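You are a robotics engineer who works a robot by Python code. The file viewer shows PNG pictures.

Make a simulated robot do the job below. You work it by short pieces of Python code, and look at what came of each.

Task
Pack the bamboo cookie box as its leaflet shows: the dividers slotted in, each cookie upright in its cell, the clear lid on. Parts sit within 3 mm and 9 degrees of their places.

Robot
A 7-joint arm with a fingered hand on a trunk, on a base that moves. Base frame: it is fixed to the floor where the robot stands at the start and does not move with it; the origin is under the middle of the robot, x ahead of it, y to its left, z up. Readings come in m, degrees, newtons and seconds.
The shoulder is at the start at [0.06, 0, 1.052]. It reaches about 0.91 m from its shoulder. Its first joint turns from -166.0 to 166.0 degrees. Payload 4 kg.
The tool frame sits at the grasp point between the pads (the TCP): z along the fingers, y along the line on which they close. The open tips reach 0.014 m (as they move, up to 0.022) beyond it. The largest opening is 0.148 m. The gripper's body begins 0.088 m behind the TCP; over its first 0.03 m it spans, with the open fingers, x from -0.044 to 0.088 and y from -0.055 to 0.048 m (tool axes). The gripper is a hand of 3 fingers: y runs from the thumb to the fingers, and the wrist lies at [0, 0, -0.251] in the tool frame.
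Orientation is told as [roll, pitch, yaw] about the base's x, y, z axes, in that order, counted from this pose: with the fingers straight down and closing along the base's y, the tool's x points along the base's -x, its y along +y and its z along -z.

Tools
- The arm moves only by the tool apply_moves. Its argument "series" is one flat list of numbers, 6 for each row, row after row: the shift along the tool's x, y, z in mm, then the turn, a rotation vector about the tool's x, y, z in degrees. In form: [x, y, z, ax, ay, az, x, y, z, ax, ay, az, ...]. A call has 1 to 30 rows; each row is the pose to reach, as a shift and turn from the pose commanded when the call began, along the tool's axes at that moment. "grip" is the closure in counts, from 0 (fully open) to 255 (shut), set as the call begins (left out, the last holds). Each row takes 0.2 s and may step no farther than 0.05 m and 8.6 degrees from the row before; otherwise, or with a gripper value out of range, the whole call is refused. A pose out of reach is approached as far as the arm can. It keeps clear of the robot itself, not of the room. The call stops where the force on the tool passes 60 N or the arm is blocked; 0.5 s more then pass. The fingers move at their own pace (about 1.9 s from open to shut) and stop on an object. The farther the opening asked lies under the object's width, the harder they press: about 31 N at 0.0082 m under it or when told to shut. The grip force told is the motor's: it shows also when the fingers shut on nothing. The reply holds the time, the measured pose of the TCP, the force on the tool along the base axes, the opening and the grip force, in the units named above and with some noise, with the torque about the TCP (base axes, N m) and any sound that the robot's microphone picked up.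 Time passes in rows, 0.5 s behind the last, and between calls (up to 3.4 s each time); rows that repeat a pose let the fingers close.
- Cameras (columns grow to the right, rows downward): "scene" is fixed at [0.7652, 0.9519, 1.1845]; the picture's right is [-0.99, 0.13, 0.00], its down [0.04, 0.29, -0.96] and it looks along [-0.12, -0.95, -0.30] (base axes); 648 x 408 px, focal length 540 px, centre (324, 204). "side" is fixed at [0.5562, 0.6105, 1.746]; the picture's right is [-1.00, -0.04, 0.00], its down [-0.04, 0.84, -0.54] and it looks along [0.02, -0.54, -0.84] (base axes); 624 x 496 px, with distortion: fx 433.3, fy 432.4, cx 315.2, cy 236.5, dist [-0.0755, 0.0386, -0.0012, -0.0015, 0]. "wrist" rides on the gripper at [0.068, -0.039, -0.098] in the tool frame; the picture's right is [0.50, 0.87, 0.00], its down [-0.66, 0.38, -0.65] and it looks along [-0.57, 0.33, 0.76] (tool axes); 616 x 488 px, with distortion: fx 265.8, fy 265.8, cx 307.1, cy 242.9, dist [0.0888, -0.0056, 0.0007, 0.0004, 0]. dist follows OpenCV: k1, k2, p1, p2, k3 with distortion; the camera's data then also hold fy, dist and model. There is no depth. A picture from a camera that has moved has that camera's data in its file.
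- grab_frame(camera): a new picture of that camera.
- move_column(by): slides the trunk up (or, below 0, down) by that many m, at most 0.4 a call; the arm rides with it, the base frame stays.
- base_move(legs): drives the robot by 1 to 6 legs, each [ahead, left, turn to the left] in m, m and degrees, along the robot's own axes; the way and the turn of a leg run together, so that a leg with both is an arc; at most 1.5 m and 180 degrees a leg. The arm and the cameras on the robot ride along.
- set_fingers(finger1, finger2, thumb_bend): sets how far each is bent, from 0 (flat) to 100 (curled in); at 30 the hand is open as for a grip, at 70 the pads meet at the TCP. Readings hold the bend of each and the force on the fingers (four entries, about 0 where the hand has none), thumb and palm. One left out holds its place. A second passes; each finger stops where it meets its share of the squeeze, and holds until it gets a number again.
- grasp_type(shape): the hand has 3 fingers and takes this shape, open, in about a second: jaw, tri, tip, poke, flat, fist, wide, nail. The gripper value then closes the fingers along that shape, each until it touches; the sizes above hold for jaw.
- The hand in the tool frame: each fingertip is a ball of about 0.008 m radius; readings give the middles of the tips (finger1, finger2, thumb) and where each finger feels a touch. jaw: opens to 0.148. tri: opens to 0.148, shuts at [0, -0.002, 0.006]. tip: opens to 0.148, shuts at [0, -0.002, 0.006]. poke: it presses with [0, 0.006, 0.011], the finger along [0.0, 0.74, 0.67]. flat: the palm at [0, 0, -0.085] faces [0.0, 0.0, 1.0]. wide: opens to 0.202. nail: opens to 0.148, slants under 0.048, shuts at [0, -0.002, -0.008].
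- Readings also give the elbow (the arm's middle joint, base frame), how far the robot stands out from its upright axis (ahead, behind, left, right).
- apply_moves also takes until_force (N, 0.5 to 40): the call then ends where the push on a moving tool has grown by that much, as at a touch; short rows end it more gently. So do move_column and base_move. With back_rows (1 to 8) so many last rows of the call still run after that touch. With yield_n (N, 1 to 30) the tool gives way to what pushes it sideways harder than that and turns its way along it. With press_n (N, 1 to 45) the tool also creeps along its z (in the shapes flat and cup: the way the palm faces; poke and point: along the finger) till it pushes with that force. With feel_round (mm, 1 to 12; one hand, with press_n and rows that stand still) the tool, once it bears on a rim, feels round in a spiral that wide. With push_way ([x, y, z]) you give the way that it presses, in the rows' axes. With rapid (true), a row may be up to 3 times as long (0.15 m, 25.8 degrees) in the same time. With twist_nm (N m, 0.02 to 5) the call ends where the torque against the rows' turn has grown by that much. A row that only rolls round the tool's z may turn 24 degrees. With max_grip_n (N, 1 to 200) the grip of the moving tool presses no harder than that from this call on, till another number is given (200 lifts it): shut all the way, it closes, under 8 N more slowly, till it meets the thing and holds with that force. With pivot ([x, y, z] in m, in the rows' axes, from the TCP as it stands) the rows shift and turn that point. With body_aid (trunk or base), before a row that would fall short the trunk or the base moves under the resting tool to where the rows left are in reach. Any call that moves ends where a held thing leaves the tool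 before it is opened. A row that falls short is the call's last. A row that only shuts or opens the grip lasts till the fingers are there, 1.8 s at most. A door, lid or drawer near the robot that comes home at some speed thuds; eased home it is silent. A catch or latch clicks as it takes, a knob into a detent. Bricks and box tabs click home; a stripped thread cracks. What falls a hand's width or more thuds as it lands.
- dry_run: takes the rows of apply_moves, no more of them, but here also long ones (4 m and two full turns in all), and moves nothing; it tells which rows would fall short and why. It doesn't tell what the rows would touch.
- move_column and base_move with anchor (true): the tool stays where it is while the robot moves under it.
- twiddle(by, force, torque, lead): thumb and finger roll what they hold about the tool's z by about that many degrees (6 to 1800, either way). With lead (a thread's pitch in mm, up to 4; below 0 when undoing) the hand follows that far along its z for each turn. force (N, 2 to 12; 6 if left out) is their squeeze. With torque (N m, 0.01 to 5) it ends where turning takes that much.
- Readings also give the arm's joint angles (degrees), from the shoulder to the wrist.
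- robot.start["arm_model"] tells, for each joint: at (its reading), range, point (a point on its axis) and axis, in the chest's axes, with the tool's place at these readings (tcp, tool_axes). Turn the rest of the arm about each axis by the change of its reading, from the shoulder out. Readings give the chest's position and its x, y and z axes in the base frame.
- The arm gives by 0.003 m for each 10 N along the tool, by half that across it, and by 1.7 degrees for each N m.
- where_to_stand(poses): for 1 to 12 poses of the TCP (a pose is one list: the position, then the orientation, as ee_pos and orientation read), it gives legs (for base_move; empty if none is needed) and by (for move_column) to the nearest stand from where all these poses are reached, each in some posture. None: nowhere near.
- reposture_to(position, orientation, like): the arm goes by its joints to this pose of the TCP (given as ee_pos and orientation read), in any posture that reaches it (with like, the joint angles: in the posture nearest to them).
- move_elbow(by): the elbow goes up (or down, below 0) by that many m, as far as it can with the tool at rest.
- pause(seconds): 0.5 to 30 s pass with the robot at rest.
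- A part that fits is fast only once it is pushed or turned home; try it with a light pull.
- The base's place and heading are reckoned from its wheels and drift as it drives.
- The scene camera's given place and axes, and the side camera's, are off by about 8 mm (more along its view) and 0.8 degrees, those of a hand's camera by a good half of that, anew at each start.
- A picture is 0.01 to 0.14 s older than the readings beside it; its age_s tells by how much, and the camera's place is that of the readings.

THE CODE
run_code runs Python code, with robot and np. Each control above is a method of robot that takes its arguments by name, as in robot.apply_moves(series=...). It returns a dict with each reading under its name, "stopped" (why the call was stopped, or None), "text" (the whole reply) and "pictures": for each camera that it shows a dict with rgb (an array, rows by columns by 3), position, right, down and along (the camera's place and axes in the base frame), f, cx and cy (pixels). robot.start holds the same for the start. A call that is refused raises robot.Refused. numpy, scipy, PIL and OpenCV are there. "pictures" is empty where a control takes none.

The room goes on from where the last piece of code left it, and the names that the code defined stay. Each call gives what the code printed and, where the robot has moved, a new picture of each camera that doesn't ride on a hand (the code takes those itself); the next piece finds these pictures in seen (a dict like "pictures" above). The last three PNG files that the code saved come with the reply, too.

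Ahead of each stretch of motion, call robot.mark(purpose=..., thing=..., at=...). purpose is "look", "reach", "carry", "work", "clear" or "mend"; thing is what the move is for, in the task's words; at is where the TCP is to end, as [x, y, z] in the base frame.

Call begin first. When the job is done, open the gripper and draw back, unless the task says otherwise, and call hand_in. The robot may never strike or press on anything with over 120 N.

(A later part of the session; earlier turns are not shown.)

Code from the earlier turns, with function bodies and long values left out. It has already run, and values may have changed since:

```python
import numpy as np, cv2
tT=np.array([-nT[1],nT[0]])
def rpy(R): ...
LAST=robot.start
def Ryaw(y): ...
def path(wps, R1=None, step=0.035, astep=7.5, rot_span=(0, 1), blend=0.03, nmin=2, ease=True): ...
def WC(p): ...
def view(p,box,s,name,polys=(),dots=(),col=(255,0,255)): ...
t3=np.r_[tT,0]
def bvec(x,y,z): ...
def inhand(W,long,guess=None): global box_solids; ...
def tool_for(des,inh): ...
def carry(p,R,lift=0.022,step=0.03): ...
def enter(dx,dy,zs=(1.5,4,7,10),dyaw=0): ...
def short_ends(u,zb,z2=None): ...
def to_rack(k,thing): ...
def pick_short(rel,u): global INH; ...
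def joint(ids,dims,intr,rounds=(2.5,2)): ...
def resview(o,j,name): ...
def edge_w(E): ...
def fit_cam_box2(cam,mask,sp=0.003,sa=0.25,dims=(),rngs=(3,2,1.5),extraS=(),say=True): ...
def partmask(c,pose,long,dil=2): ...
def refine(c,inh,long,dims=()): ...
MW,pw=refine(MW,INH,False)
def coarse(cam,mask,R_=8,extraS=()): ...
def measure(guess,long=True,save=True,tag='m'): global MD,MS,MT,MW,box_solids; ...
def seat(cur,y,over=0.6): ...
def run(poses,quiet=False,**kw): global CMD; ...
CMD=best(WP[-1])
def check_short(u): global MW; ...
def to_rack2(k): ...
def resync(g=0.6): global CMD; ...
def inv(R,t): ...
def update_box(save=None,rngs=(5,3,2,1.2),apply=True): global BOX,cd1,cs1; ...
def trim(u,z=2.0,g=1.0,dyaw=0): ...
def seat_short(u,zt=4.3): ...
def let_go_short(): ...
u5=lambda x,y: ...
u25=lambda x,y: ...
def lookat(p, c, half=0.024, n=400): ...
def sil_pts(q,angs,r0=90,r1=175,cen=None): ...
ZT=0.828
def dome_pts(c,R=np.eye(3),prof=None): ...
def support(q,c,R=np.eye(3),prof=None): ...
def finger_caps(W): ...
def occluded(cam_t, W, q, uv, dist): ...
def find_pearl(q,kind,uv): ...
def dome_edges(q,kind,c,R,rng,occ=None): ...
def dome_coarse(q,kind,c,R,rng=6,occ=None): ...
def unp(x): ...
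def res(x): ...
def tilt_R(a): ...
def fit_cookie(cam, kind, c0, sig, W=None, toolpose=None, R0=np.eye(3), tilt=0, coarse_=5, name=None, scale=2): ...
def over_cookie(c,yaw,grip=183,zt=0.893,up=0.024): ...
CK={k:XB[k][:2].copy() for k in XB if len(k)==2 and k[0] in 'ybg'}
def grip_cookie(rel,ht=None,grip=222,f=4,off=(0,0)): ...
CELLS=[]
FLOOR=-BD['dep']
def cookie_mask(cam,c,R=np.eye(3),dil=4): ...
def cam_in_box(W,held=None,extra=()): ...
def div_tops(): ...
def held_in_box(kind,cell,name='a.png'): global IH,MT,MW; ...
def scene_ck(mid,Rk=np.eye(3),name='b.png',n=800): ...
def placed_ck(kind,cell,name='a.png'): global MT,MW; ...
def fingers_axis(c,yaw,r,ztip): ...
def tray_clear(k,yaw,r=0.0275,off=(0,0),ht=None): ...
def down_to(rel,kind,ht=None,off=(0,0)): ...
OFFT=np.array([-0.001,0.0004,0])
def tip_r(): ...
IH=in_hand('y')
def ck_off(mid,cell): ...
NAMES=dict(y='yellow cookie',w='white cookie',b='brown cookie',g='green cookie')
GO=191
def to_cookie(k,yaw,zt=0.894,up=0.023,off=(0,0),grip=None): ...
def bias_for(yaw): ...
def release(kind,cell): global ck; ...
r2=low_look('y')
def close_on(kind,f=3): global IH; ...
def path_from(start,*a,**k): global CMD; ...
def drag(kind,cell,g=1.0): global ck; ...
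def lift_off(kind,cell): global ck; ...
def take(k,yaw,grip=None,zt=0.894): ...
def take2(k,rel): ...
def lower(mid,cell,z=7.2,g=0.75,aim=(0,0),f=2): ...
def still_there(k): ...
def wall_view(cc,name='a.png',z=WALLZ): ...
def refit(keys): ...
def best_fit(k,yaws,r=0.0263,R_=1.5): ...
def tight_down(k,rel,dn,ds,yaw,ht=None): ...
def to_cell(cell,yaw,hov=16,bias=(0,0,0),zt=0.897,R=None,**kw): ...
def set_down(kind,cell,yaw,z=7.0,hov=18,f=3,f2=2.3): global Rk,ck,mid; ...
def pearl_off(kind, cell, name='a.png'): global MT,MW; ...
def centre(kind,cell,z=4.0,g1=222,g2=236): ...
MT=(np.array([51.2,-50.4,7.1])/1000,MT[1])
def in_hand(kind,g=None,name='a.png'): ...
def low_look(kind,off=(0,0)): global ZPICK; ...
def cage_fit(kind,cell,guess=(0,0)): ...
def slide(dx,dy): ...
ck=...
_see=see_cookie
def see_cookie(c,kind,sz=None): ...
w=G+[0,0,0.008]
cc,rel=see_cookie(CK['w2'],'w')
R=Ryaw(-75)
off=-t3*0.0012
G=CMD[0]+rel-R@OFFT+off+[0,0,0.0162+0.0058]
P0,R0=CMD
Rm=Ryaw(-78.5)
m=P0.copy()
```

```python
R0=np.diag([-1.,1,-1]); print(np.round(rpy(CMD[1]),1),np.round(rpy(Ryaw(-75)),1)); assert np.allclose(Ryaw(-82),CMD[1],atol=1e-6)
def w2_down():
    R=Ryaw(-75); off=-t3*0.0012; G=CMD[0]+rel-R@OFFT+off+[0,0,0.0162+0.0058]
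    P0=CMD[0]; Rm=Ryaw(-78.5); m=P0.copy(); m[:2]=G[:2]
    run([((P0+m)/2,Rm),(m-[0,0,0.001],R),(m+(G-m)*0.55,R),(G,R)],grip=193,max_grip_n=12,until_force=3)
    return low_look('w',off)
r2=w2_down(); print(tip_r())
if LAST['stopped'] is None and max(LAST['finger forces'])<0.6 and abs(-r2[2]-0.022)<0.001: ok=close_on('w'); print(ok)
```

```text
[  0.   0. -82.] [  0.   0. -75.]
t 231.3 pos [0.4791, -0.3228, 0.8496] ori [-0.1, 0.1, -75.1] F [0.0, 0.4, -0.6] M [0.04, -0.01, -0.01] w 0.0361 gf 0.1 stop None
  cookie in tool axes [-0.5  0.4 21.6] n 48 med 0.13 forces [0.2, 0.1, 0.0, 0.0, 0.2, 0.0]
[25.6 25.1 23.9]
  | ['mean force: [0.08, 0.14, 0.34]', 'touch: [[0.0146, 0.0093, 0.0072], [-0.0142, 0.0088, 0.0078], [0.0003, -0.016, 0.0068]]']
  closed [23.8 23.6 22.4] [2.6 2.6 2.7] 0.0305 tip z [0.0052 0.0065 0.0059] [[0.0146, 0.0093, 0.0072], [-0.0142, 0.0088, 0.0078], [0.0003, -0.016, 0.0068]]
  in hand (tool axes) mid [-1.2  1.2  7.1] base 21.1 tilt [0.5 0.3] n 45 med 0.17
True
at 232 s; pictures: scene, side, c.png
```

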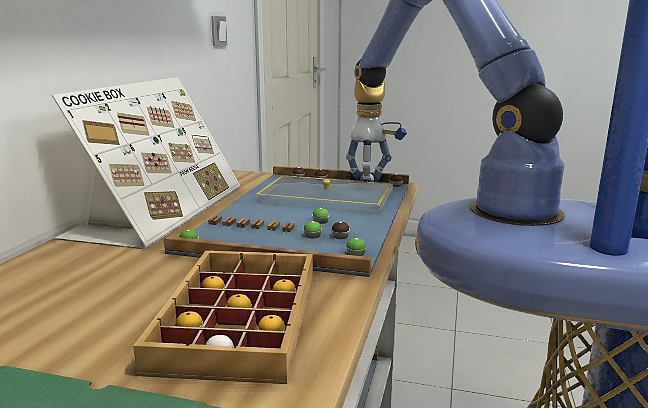

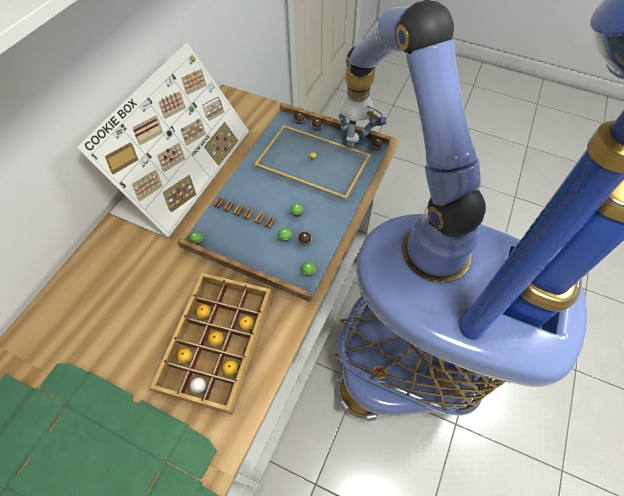

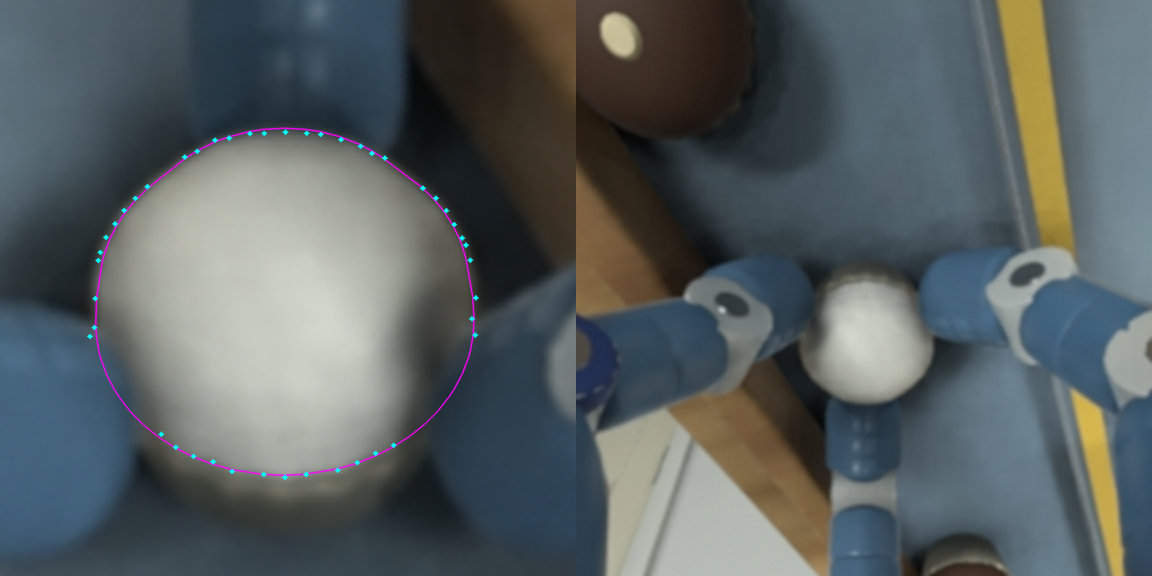

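```python
def release(kind,cell,soft=True):
    global ck
    robot.mark(purpose='clear',thing=NAMES[kind],at=CMD[0].tolist())
    if soft:
        run([CMD],max_grip_n=1,quiet=True); print('  soft',tip_r(),LAST['finger forces'],LAST['stopped'])
    run([CMD],grip=GO,quiet=True); print('  open',tip_r(),LAST['finger forces'])
    ck=placed_ck(kind,cell); return True
def bias_for(yaw): return (np.interp(yaw,[-132,-102,-42,-27],[2.4,0.3,-1.5,-2.6]),np.interp(yaw,[-132,-102,-42,-27],[1,-0.4,-2,-2.4]),0)
cell=np.array([0,-104])
if set_down('w',cell,-72,f2=2.0): _=scene_ck(ck+[0,0,0.014],name='c.png')
```

```text
t 237.1 pos [0.7596, 0.1968, 0.8744] ori [0.0, 0.1, -72.1] F [0.2, 0.2, -0.5] M [-0.07, -0.01, 0.02] w 0.0294 gf 2.9 stop None
  | ['touch: [[0.0139, 0.0089, 0.0068], [-0.0139, 0.0084, 0.0074], [0.0001, -0.0161, 0.007]]']
  in hand (tool axes) mid [-1.4  1.3  7.9] base 21.9 tilt [ 1.4 -0. ] n 46 med 0.10
  tool in box [  -2.2 -102.5   17.2] minus cmd [-1.2 -0.2 -0.8] | cookie off [-0.4  0.9] base z -4.7 tilt [1.6 0.4] box n 668 med 0.19
  | ['touch: [[0.0142, 0.008, 0.0064], [-0.0145, 0.0077, 0.0079], [0.0, -0.0164, 0.0077]]']
   [23.  22.9 22.4] [2.0, 1.6, 0.0, 0.0, 1.7, 0.0] None
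  in hand (tool axes) mid [-1.6  0.3  7.6] base 21.6 tilt [0. 0.] n 46 med 0.42
  tool in box [  -2.8 -103.2    6.8] minus cmd [-1.7 -0.3 -0.9] | cookie off [-1.7 -0.4] base z -14.8 tilt [ 0.2 -0.1] box n 703 med 0.24
  off [-1.3 -0.7]
  | ['mean force: [-0.09, -0.04, -0.31]', 'touch: [[0.0141, 0.0093, 0.0087], [-0.0141, 0.0088, 0.0081], [0.0002, -0.0163, 0.0085]]']
  soft [23.  22.9 22.4] [1.4, 1.2, 0.0, 0.1, 1.4, 0.0] None
  | ['mean force: [-0.27, -0.23, 0.14]']
  open [26.4 26.8 27.3] [0.0, 0.0, 0.1, 0.0, 0.0, 0.0]
  placed off [-3.8  2.2] n 49 med 0.23 | tool [  -2.7 -103.1    7. ] box n 685 med 0.23
at 240 s; pictures: scene, side, b.png, a.png, c.png
```

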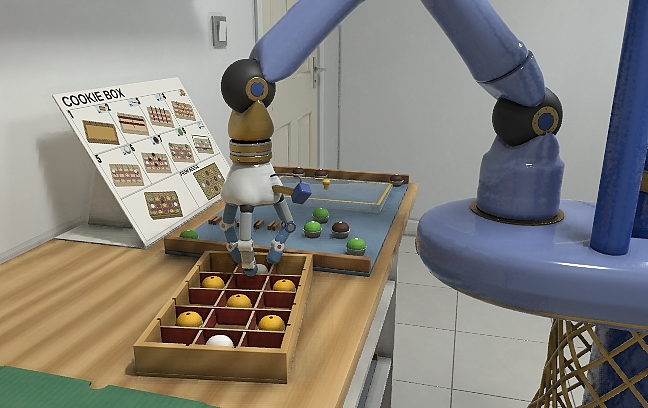

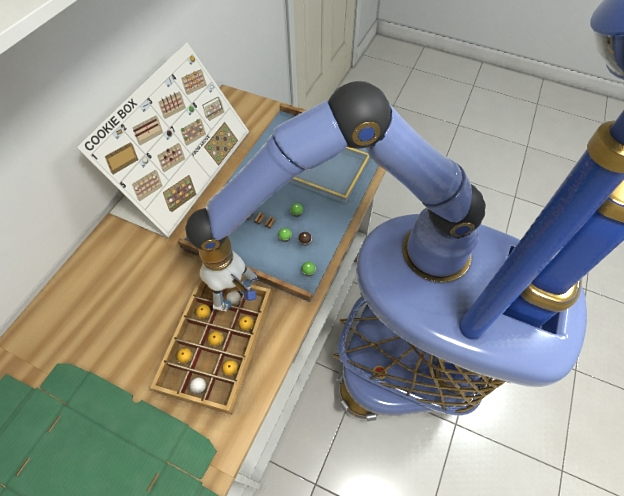

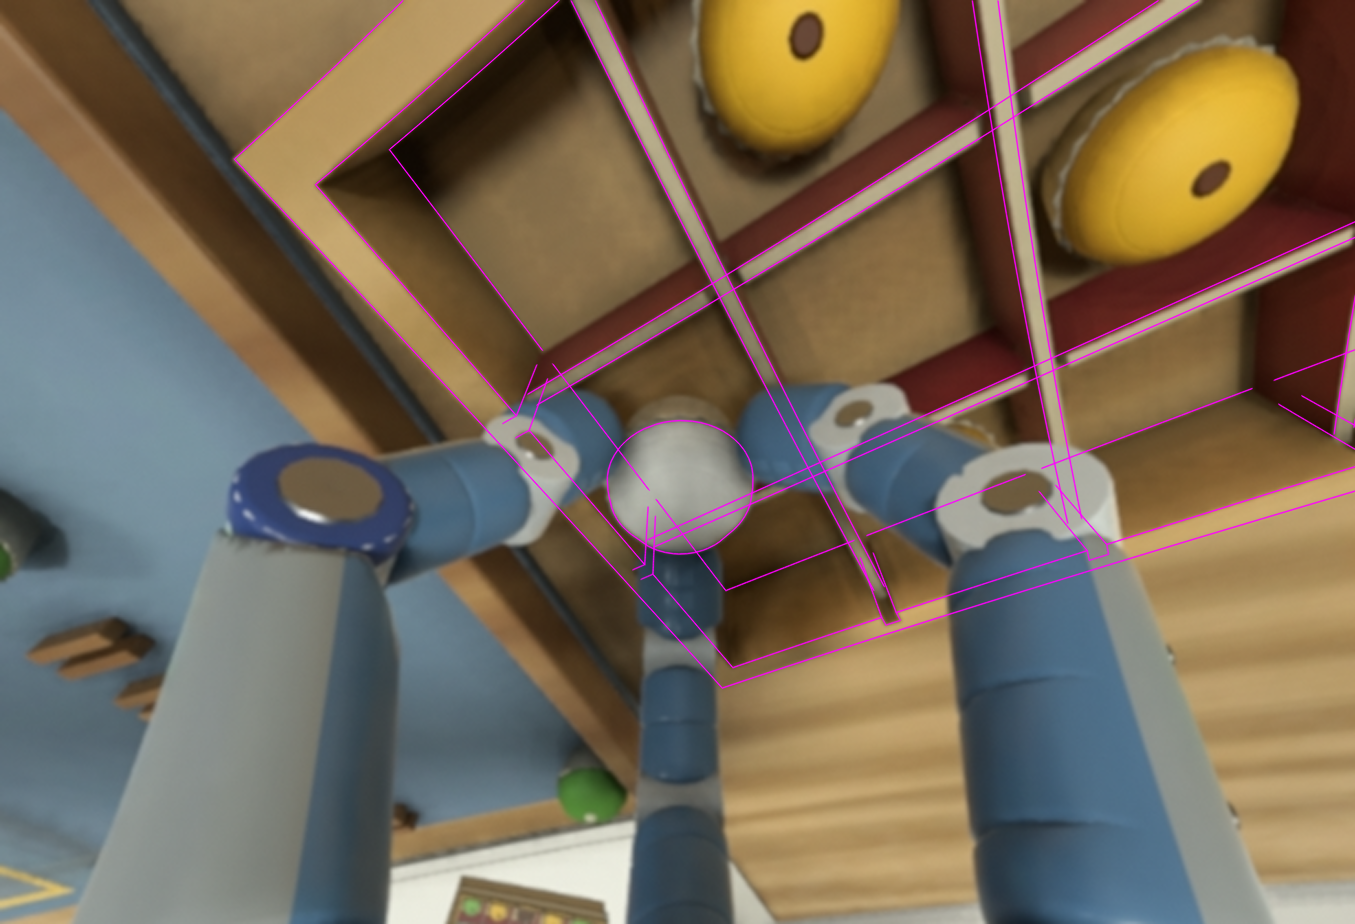

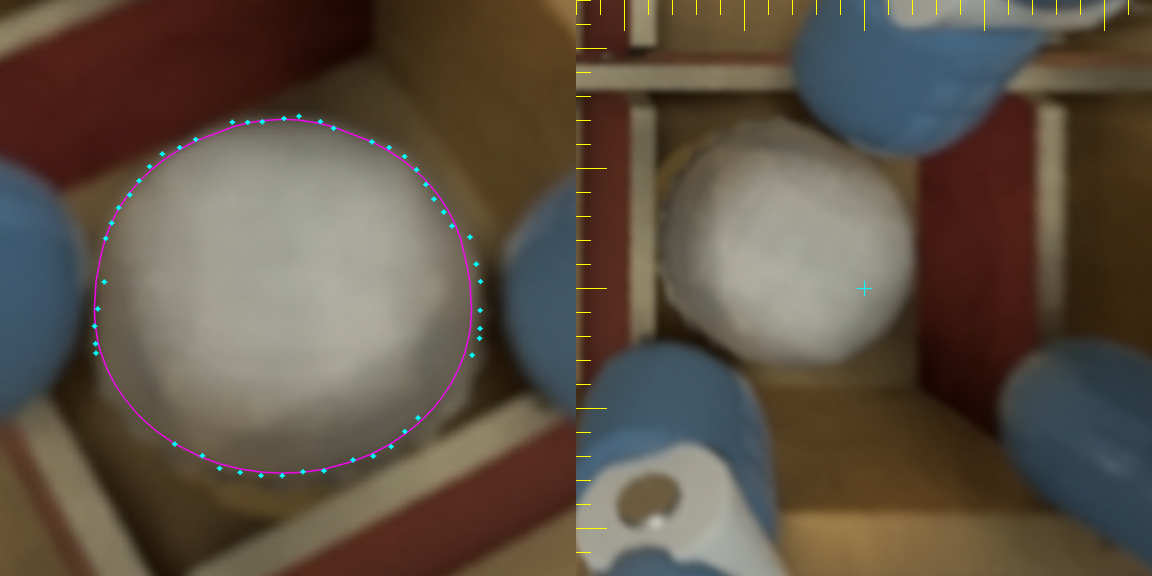

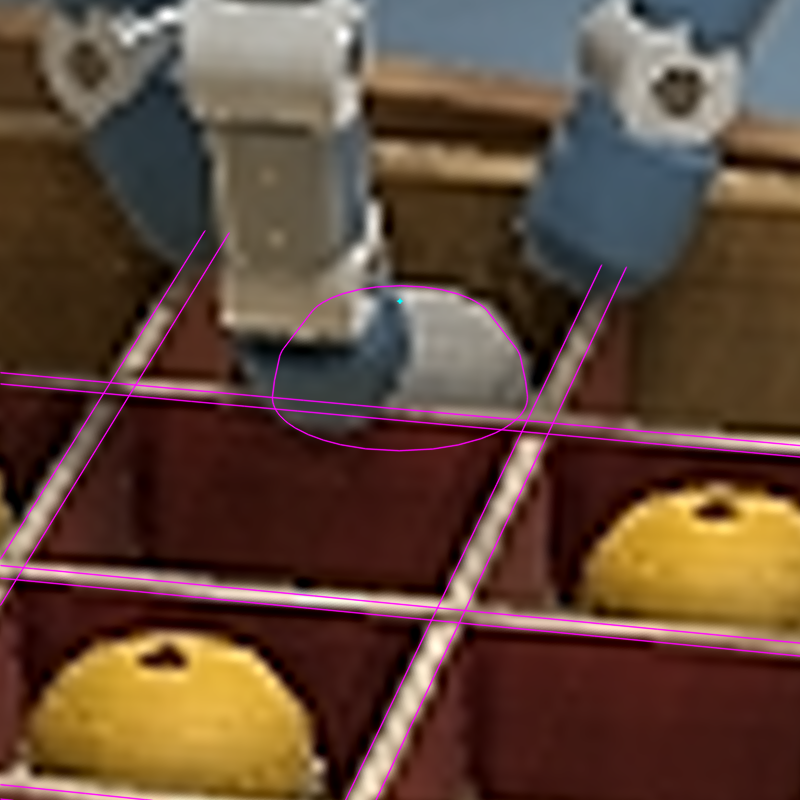

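```python
def centre(kind,cell,z=3.9,g1=226,g2=237,fr=0.6,o=None):
    o=ck[:2]*1000-cell if o is None else np.array(o,float)
    tt,Rt=MT; hc=(tt+Rt@np.array([-0.0016,0.0002,0]))[:2]*1000-cell; a=fr*o-hc
    G=CMD[0]+bvec(a[0],a[1],z-tt[2]*1000); robot.mark(purpose='mend',thing=NAMES[kind],at=(G-bvec(*(fr*o),0)).tolist())
    run(path([G],step=0.004),grip=g1,max_grip_n=12,quiet=True); print('  ',tip_r(),LAST['finger forces'])
    P0,Rc=CMD
    run([(P0-bvec(*(fr*o*s),0),Rc) for s in(0,0,0.5,1)],grip=g2,max_grip_n=2,quiet=True); print('  ',tip_r(),LAST['finger forces'])
    return pearl_off(kind,cell,'c.png')
def release(kind,cell):
    global ck
    robot.mark(purpose='clear',thing=NAMES[kind],at=CMD[0].tolist())
    run([CMD],grip=GO,quiet=True); print('  open',tip_r(),LAST['finger forces'])
    ck=placed_ck(kind,cell); return True
o=centre('w',cell,o=(-3.8,2.0)); _=scene_ck(np.r_[cell/1000,FLOOR+0.014])
view(MW,(220,120,400,300),5,'a.png',[support(MW,np.r_[cell/1000,FLOOR])[1]]); None
```

```text
[16.1 16.3 16.8] [0.2, 0.0, 0.0, 0.0, 0.1, 0.0]
  | ['touch: [[0.0101, 0.0, 0.0121], -, [-0.0005, -0.0148, 0.0131]]']
   [11.  10.4 15. ] [2.6, 0.0, 0.0, 0.0, 0.6, 0.0]
  pearl None tool [  -1.6 -103.3    4.7] box n 717 med 0.23
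at 242 s; pictures: scene, side, c.png, b.png, a.png
```

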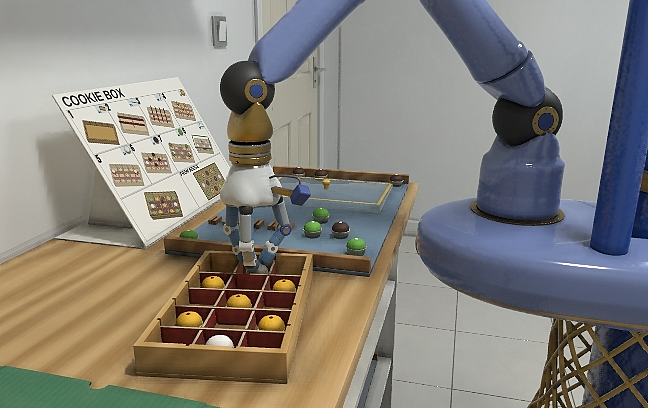

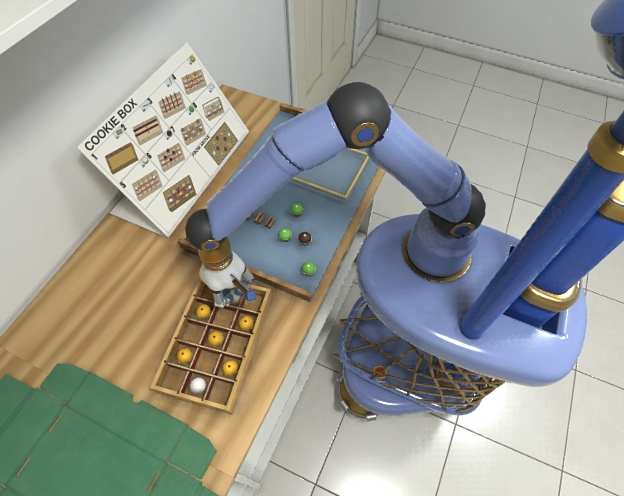

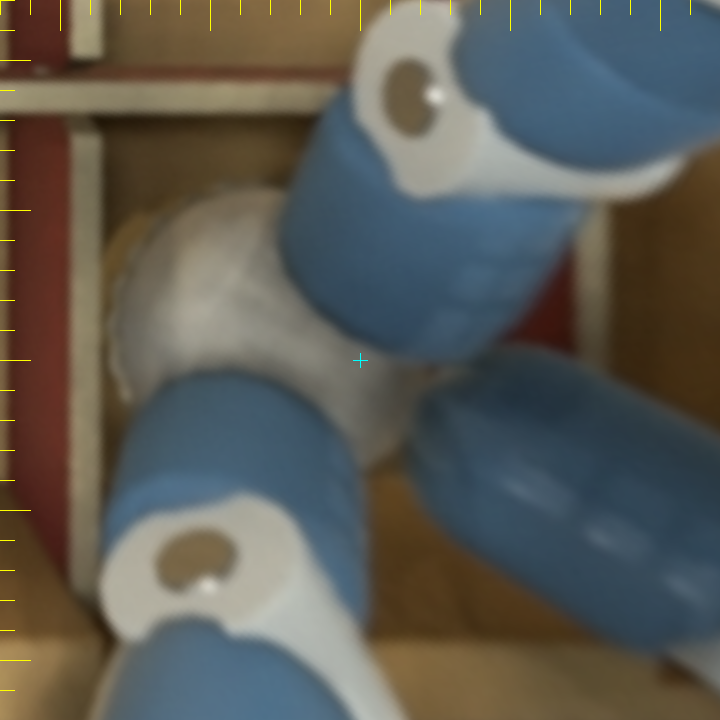

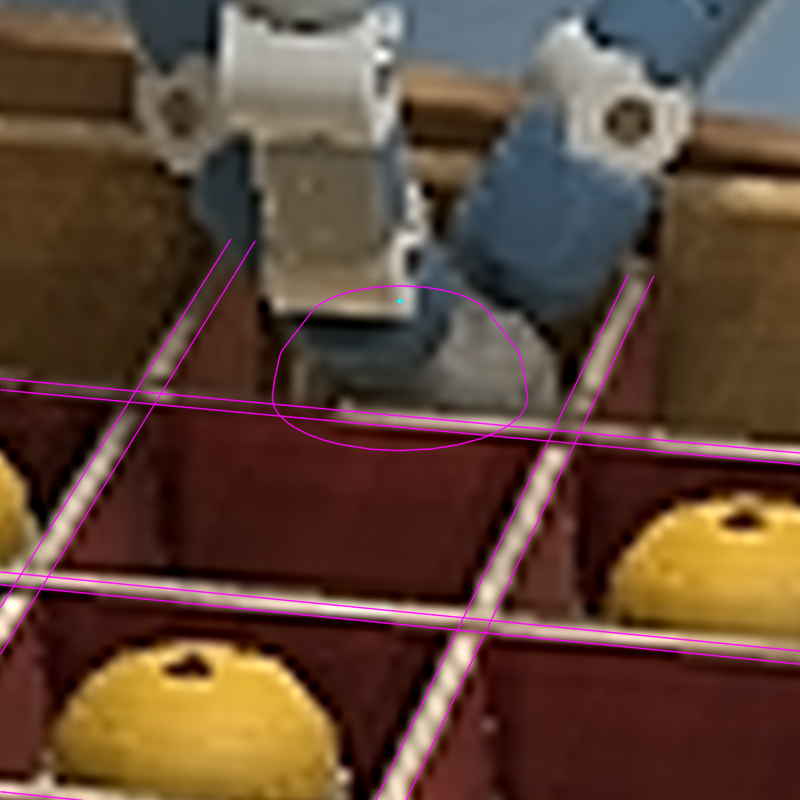

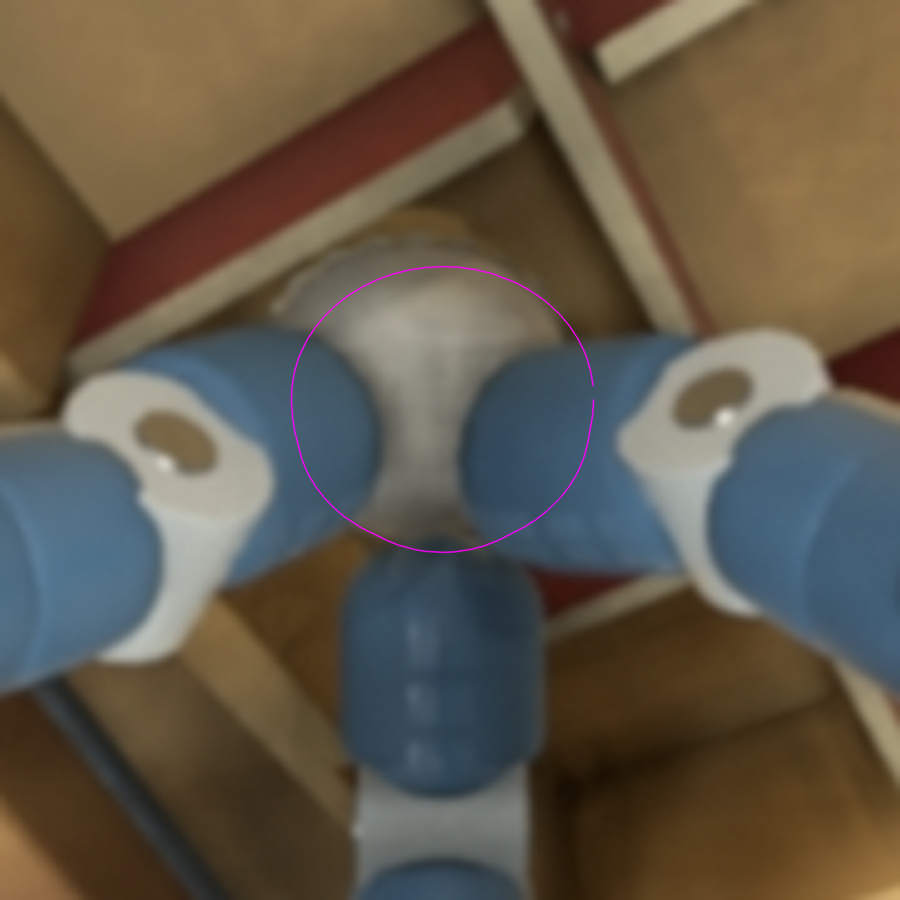

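```python
def push(kind,cell,dx,dy,grip=None,dz=0):
    global ck
    P0,Rc=CMD; kw={} if grip is None else dict(grip=grip)
    robot.mark(purpose='mend',thing=NAMES[kind],at=(P0+bvec(dx,dy,dz)).tolist())
    run([(P0+bvec(dx*s,dy*s,dz*min(1,2*s)),Rc) for s in(0.25,0.7,1)],quiet=True,**kw); print('  ',tip_r(),LAST['finger forces'])
    o=pearl_off(kind,cell,'c.png'); view(MW,(220,120,400,300),5,'a.png',[support(MW,np.r_[cell/1000,FLOOR])[1]]); return o
push('w',cell,4.3,2.2,grip=225); _=scene_ck(np.r_[cell/1000,FLOOR+0.014])
```

```text
| ['touch: [-, -, [0.0007, -0.0142, 0.0135]]']
   [16.4 17.1 16.4] [0.0, 0.1, 0.0, 0.0, 1.3, 0.1]
  pearl None tool [   4.  -101.8    5.2] box n 718 med 0.27
at 243 s; pictures: scene, side, c.png, a.png, b.png
```

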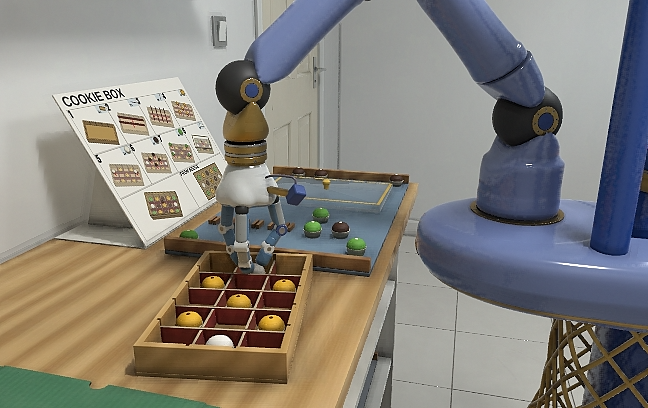

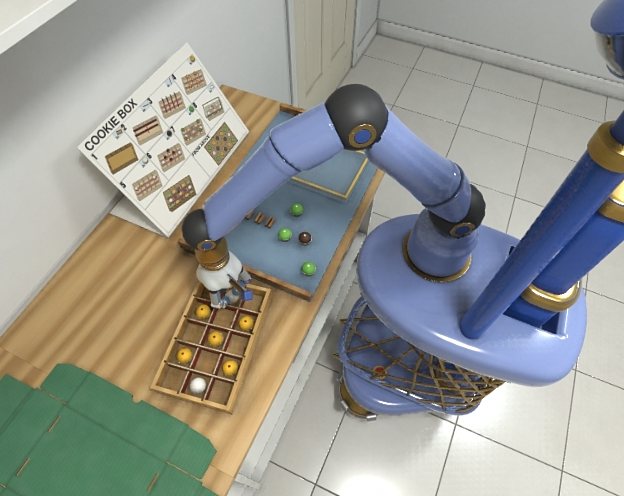

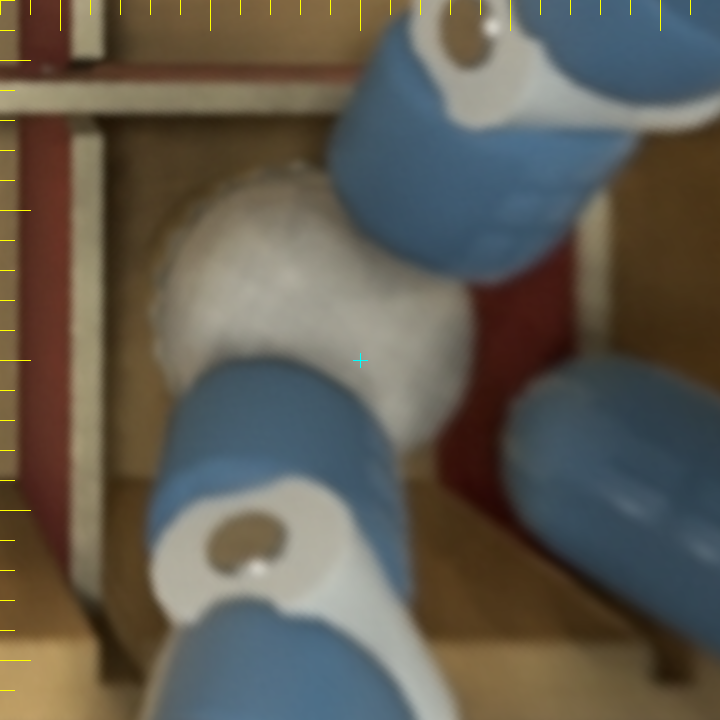

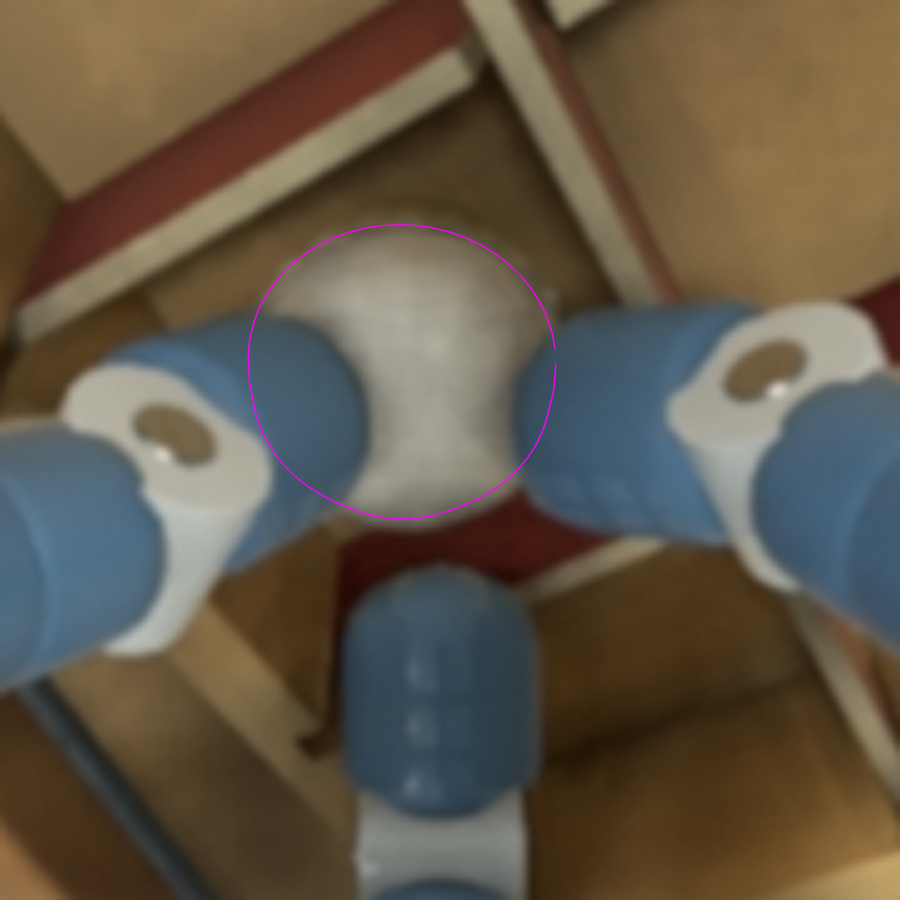

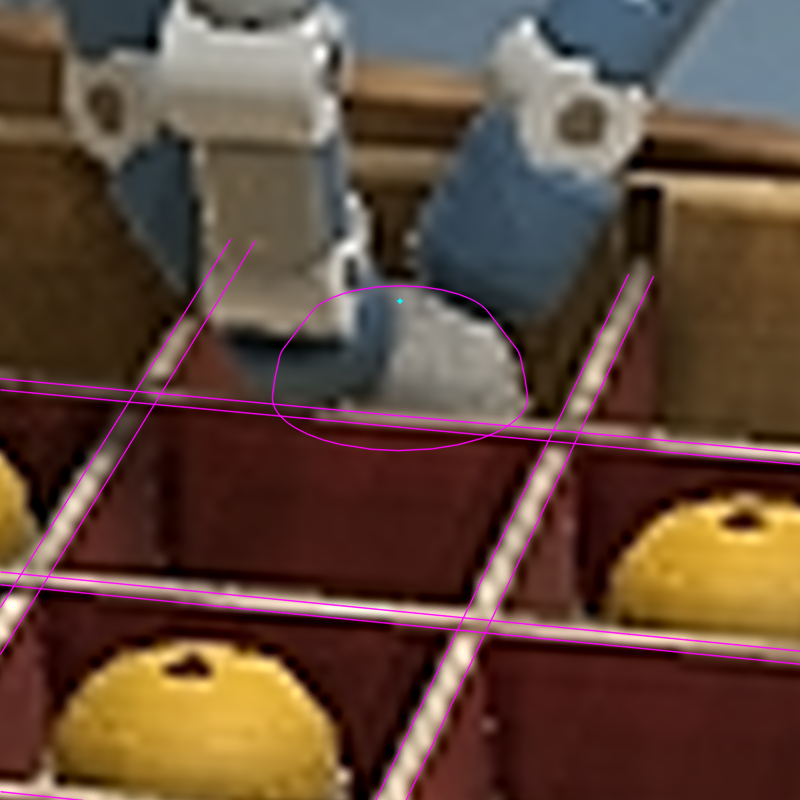

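```python
def lift_off(kind,cell,grip=None):
    global ck
    P0,Rc=CMD; robot.mark(purpose='clear',thing=NAMES[kind],at=(P0+[0,0,0.024]).tolist())
    kw={} if grip is None else dict(grip=grip)
    run([(P0+[0,0,z],Rc) for z in(0.003,0.010,0.019,0.024)],quiet=True,**kw)
    ck=placed_ck(kind,cell)
lift_off('w',cell,216); _=scene_ck(ck+[0,0,0.014])
```

```text
placed off [1.6 0.4] n 44 med 0.18 | tool [   3.3 -101.3   28.9] box n 649 med 0.23
at 244 s; pictures: scene, side, a.png, b.png
```

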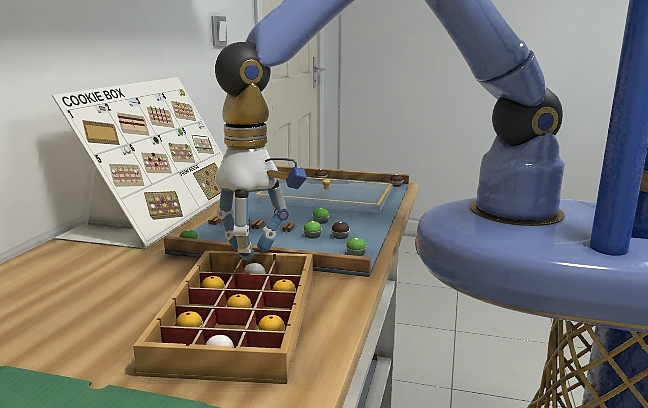

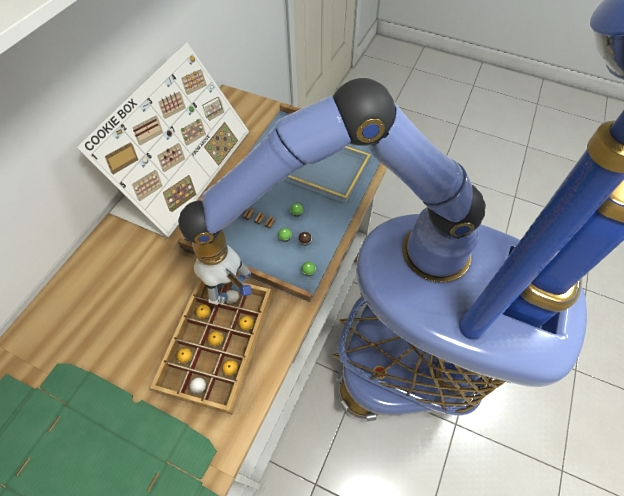

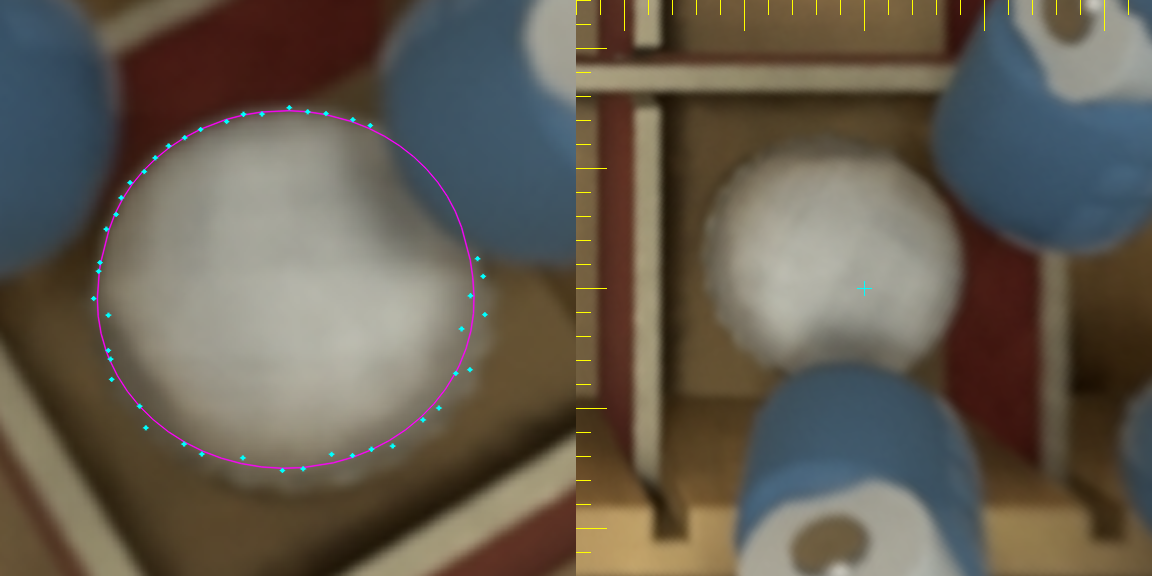

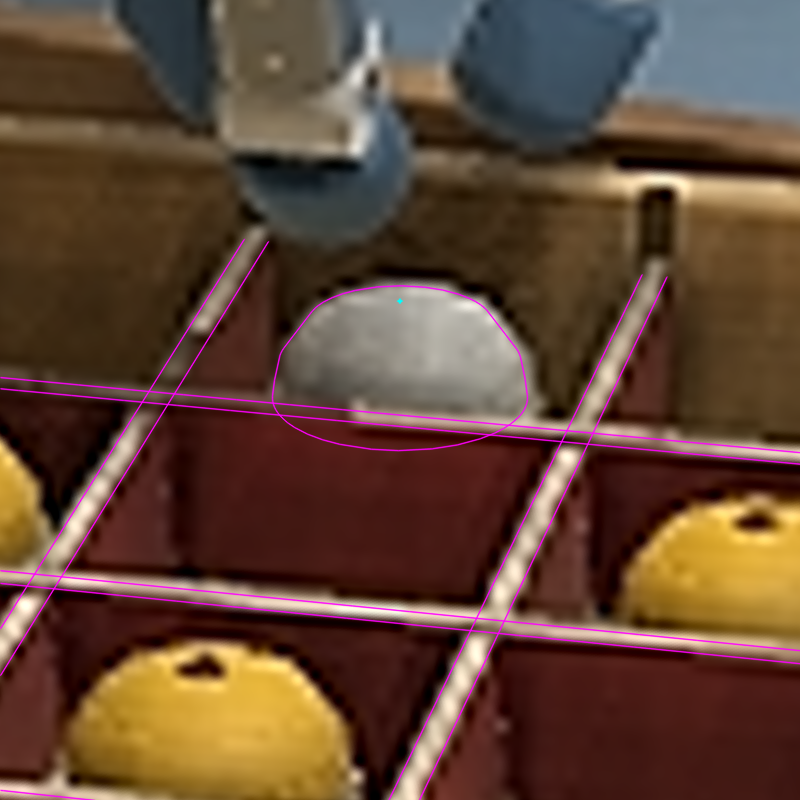

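```python
CELLS.append(('w',0,-104)); CK.pop('w2'); HT=0.0168
def down_to(rel,kind,ht=None):
    ht=HT if ht is None else ht
    G=CMD[0]+rel+[0,0,ht+0.0058]; w=G.copy(); w[2]+=0.014
    run(path([w,G],step=0.011,blend=0.008),quiet=True)
    return low_look(kind)
def release(kind,cell,f=9):
    global ck
    robot.mark(purpose='clear',thing=NAMES[kind],at=CMD[0].tolist())
    run([CMD],grip=GO,max_grip_n=f,quiet=True); print('  open',tip_r(),LAST['finger forces'])
    ck=placed_ck(kind,cell); return True
still_there('b1'); print(tray_clear('b1',-102,0.0265))
cell=np.array([52,0]); ok=take('b1',-102,GO); print(ok)
```

```text
side cam b1 [-2.3  0.3] n 55 med 0.31 pearl [-0.07 -0.21]
(np.float64(17.4), 'g2')
t 246.0 pos [0.6035, 0.0319, 0.8752] ori [0.0, 0.2, -101.7] F [0.3, 1.0, 0.0] M [0.02, -0.03, -0.03] w 0.0373 gf 0.0 stop None
  cookie [0.6033 0.0298 0.8276] from tool [ -0.6  -2.6 -46.9] tool-cmd [-1.3 -0.3  0.9] n 60 med 0.08 pearl [-0.04 -0.04]
  cookie in tool axes [-1.2 -1.2 20.9] n 57 med 0.10 pearl [-0.05  0.02] forces [0.0, 0.0, 0.0, 0.0, 0.0, 0.0]
CHECK
False
at 247 s; pictures: scene, side, d.png
```

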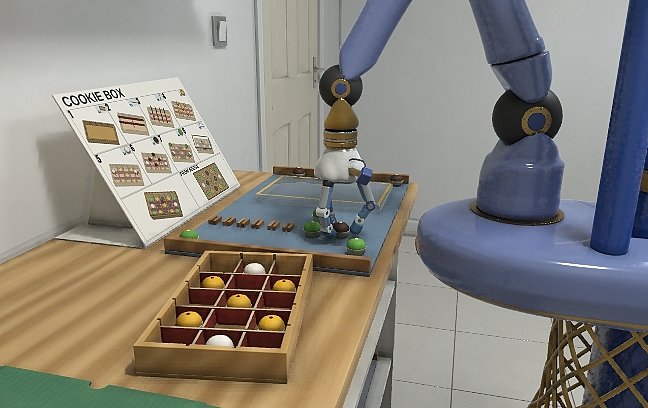

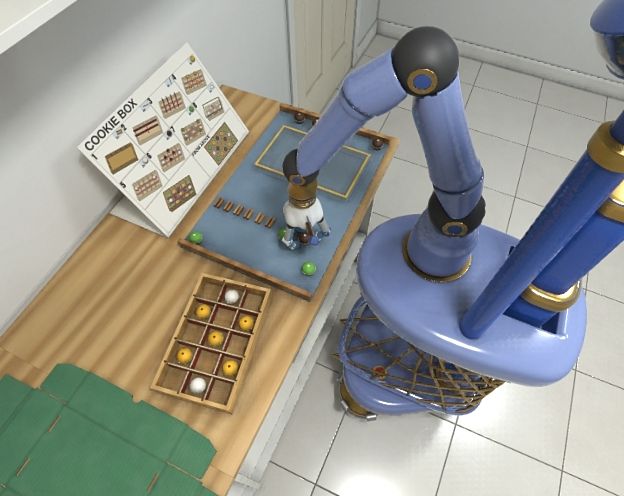

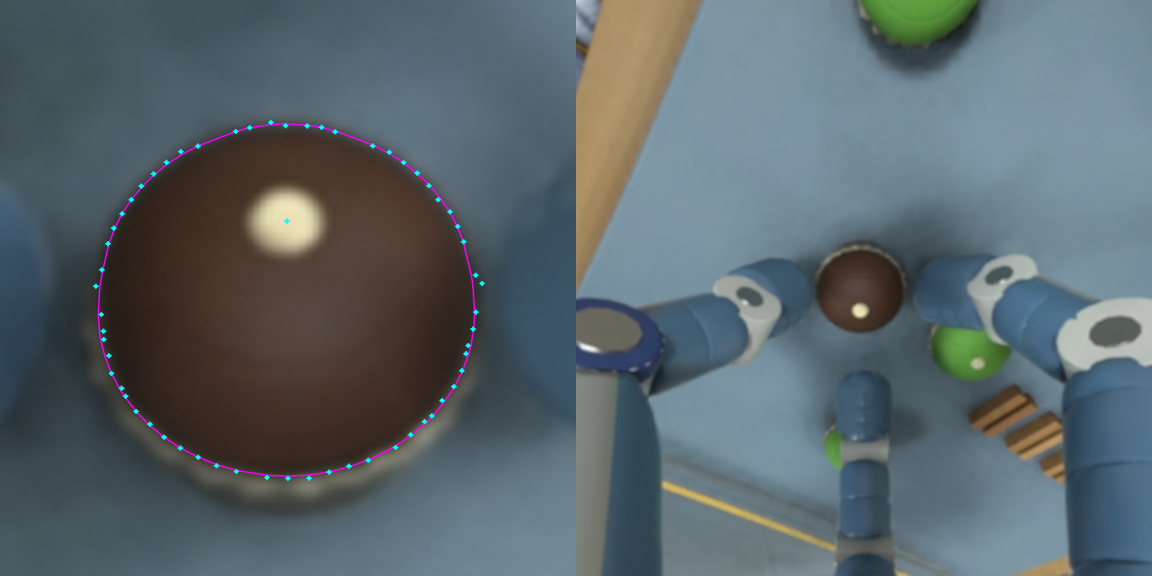

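```python
def down_to(rel,kind,ht=None):
    ht=HT if ht is None else ht
    G=CMD[0]+rel+[0,0,ht+0.0058]; G[2]=0.4*G[2]+0.6*(ZT+ht+0.0058)+0.0003; w=G.copy(); w[2]+=0.014
    run(path([w,G],step=0.011,blend=0.008),quiet=True)
    return low_look(kind)
def trim_low(kind,e,g=0.85):
    # e: cookie in tool axes (mm)
    d=np.array(e)/1000-OFFT-[0,0,HT+0.0058]; run([(CMD[0]+g*(CMD[1]@d),CMD[1])],quiet=True); return low_look(kind)
r2=trim_low('b',[-1.2,-1.2,20.9])
if close_on('b') and IH[1][2]<0.0235:
    if set_down('b',cell,-102,f=3.5,f2=2.3): _=scene_ck(ck+[0,0,0.014],name='c.png')
```

```text
cookie in tool axes [-1.2  0.  23.5] n 58 med 0.10 pearl [-0.02 -0.03] forces [0.1, 0.0, 0.0, 0.0, 0.1, 0.1]
  | ['mean force: [-0.2, 0.24, 0.24]', 'touch: [[0.0154, 0.0086, 0.0065], [-0.0142, 0.0069, 0.0057], [-0.0001, -0.0164, 0.007]]']
  closed [23.2 22.1 22.3] [1.8 2.2 2.1] 0.031 tip z [0.0051 0.0057 0.005 ] [[0.0154, 0.0086, 0.0065], [-0.0142, 0.0069, 0.0057], [-0.0001, -0.0164, 0.007]]
  in hand (tool axes) mid [-1.1  0.9  8.5] base 22.5 tilt [ 0.7 -0.1] n 43 med 0.10 pearl [-0.02 -0.06]
t 251.7 pos [0.8327, 0.287, 0.8749] ori [0.0, -0.2, -102.2] F [-0.6, -0.8, 0.4] M [0.01, -0.03, -0.01] w 0.0319 gf 3.2 stop None
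  | ['touch: [[0.0151, 0.0093, 0.0063], [-0.0138, 0.007, 0.0042], [0.0, -0.0162, 0.0075]]']
  in hand (tool axes) mid [-0.8  0.8  8.1] base 22.1 tilt [-0.7  1.7] n 38 med 0.09 pearl [ 0.  -0.1]
  tool in box [50.5  1.4 16.6] minus cmd [-0.3 -0.  -1.4] | cookie off [-0.7  0.6] base z -5.4 tilt [-1.   1.7] box n 669 med 0.32
  | ['touch: [[0.0138, 0.0085, 0.0063], [-0.0142, 0.0072, 0.005], [-0.0003, -0.0162, 0.0078]]']
   [23.5 22.9 23.3] [1.4, 1.4, 0.0, 0.0, 1.5, 0.0] None
  in hand (tool axes) mid [-1.2  0.9  8.4] base 22.4 tilt [-2.3  2.2] n 36 med 0.10 pearl [ 0.01 -0.09]
  tool in box [51.3  2.   6. ] minus cmd [ 0.1  0.6 -1.9] | cookie off [0.1 0.8] base z -16.4 tilt [-2.7  1.5] box n 695 med 0.28
  off [0.4 0.4]
  | ['mean force: [-0.28, 0.16, 0.27]']
  open [24.9 24.3 27.2] [0.0, 0.0, 0.0, 0.0, 0.1, 0.0]
  placed off [ 4.5 -6.1] n 38 med 0.14 pearl [-0.12  0.17] | tool [51.2  2.   6.1] box n 688 med 0.27
at 254 s; pictures: scene, side, b.png, a.png, c.png
```

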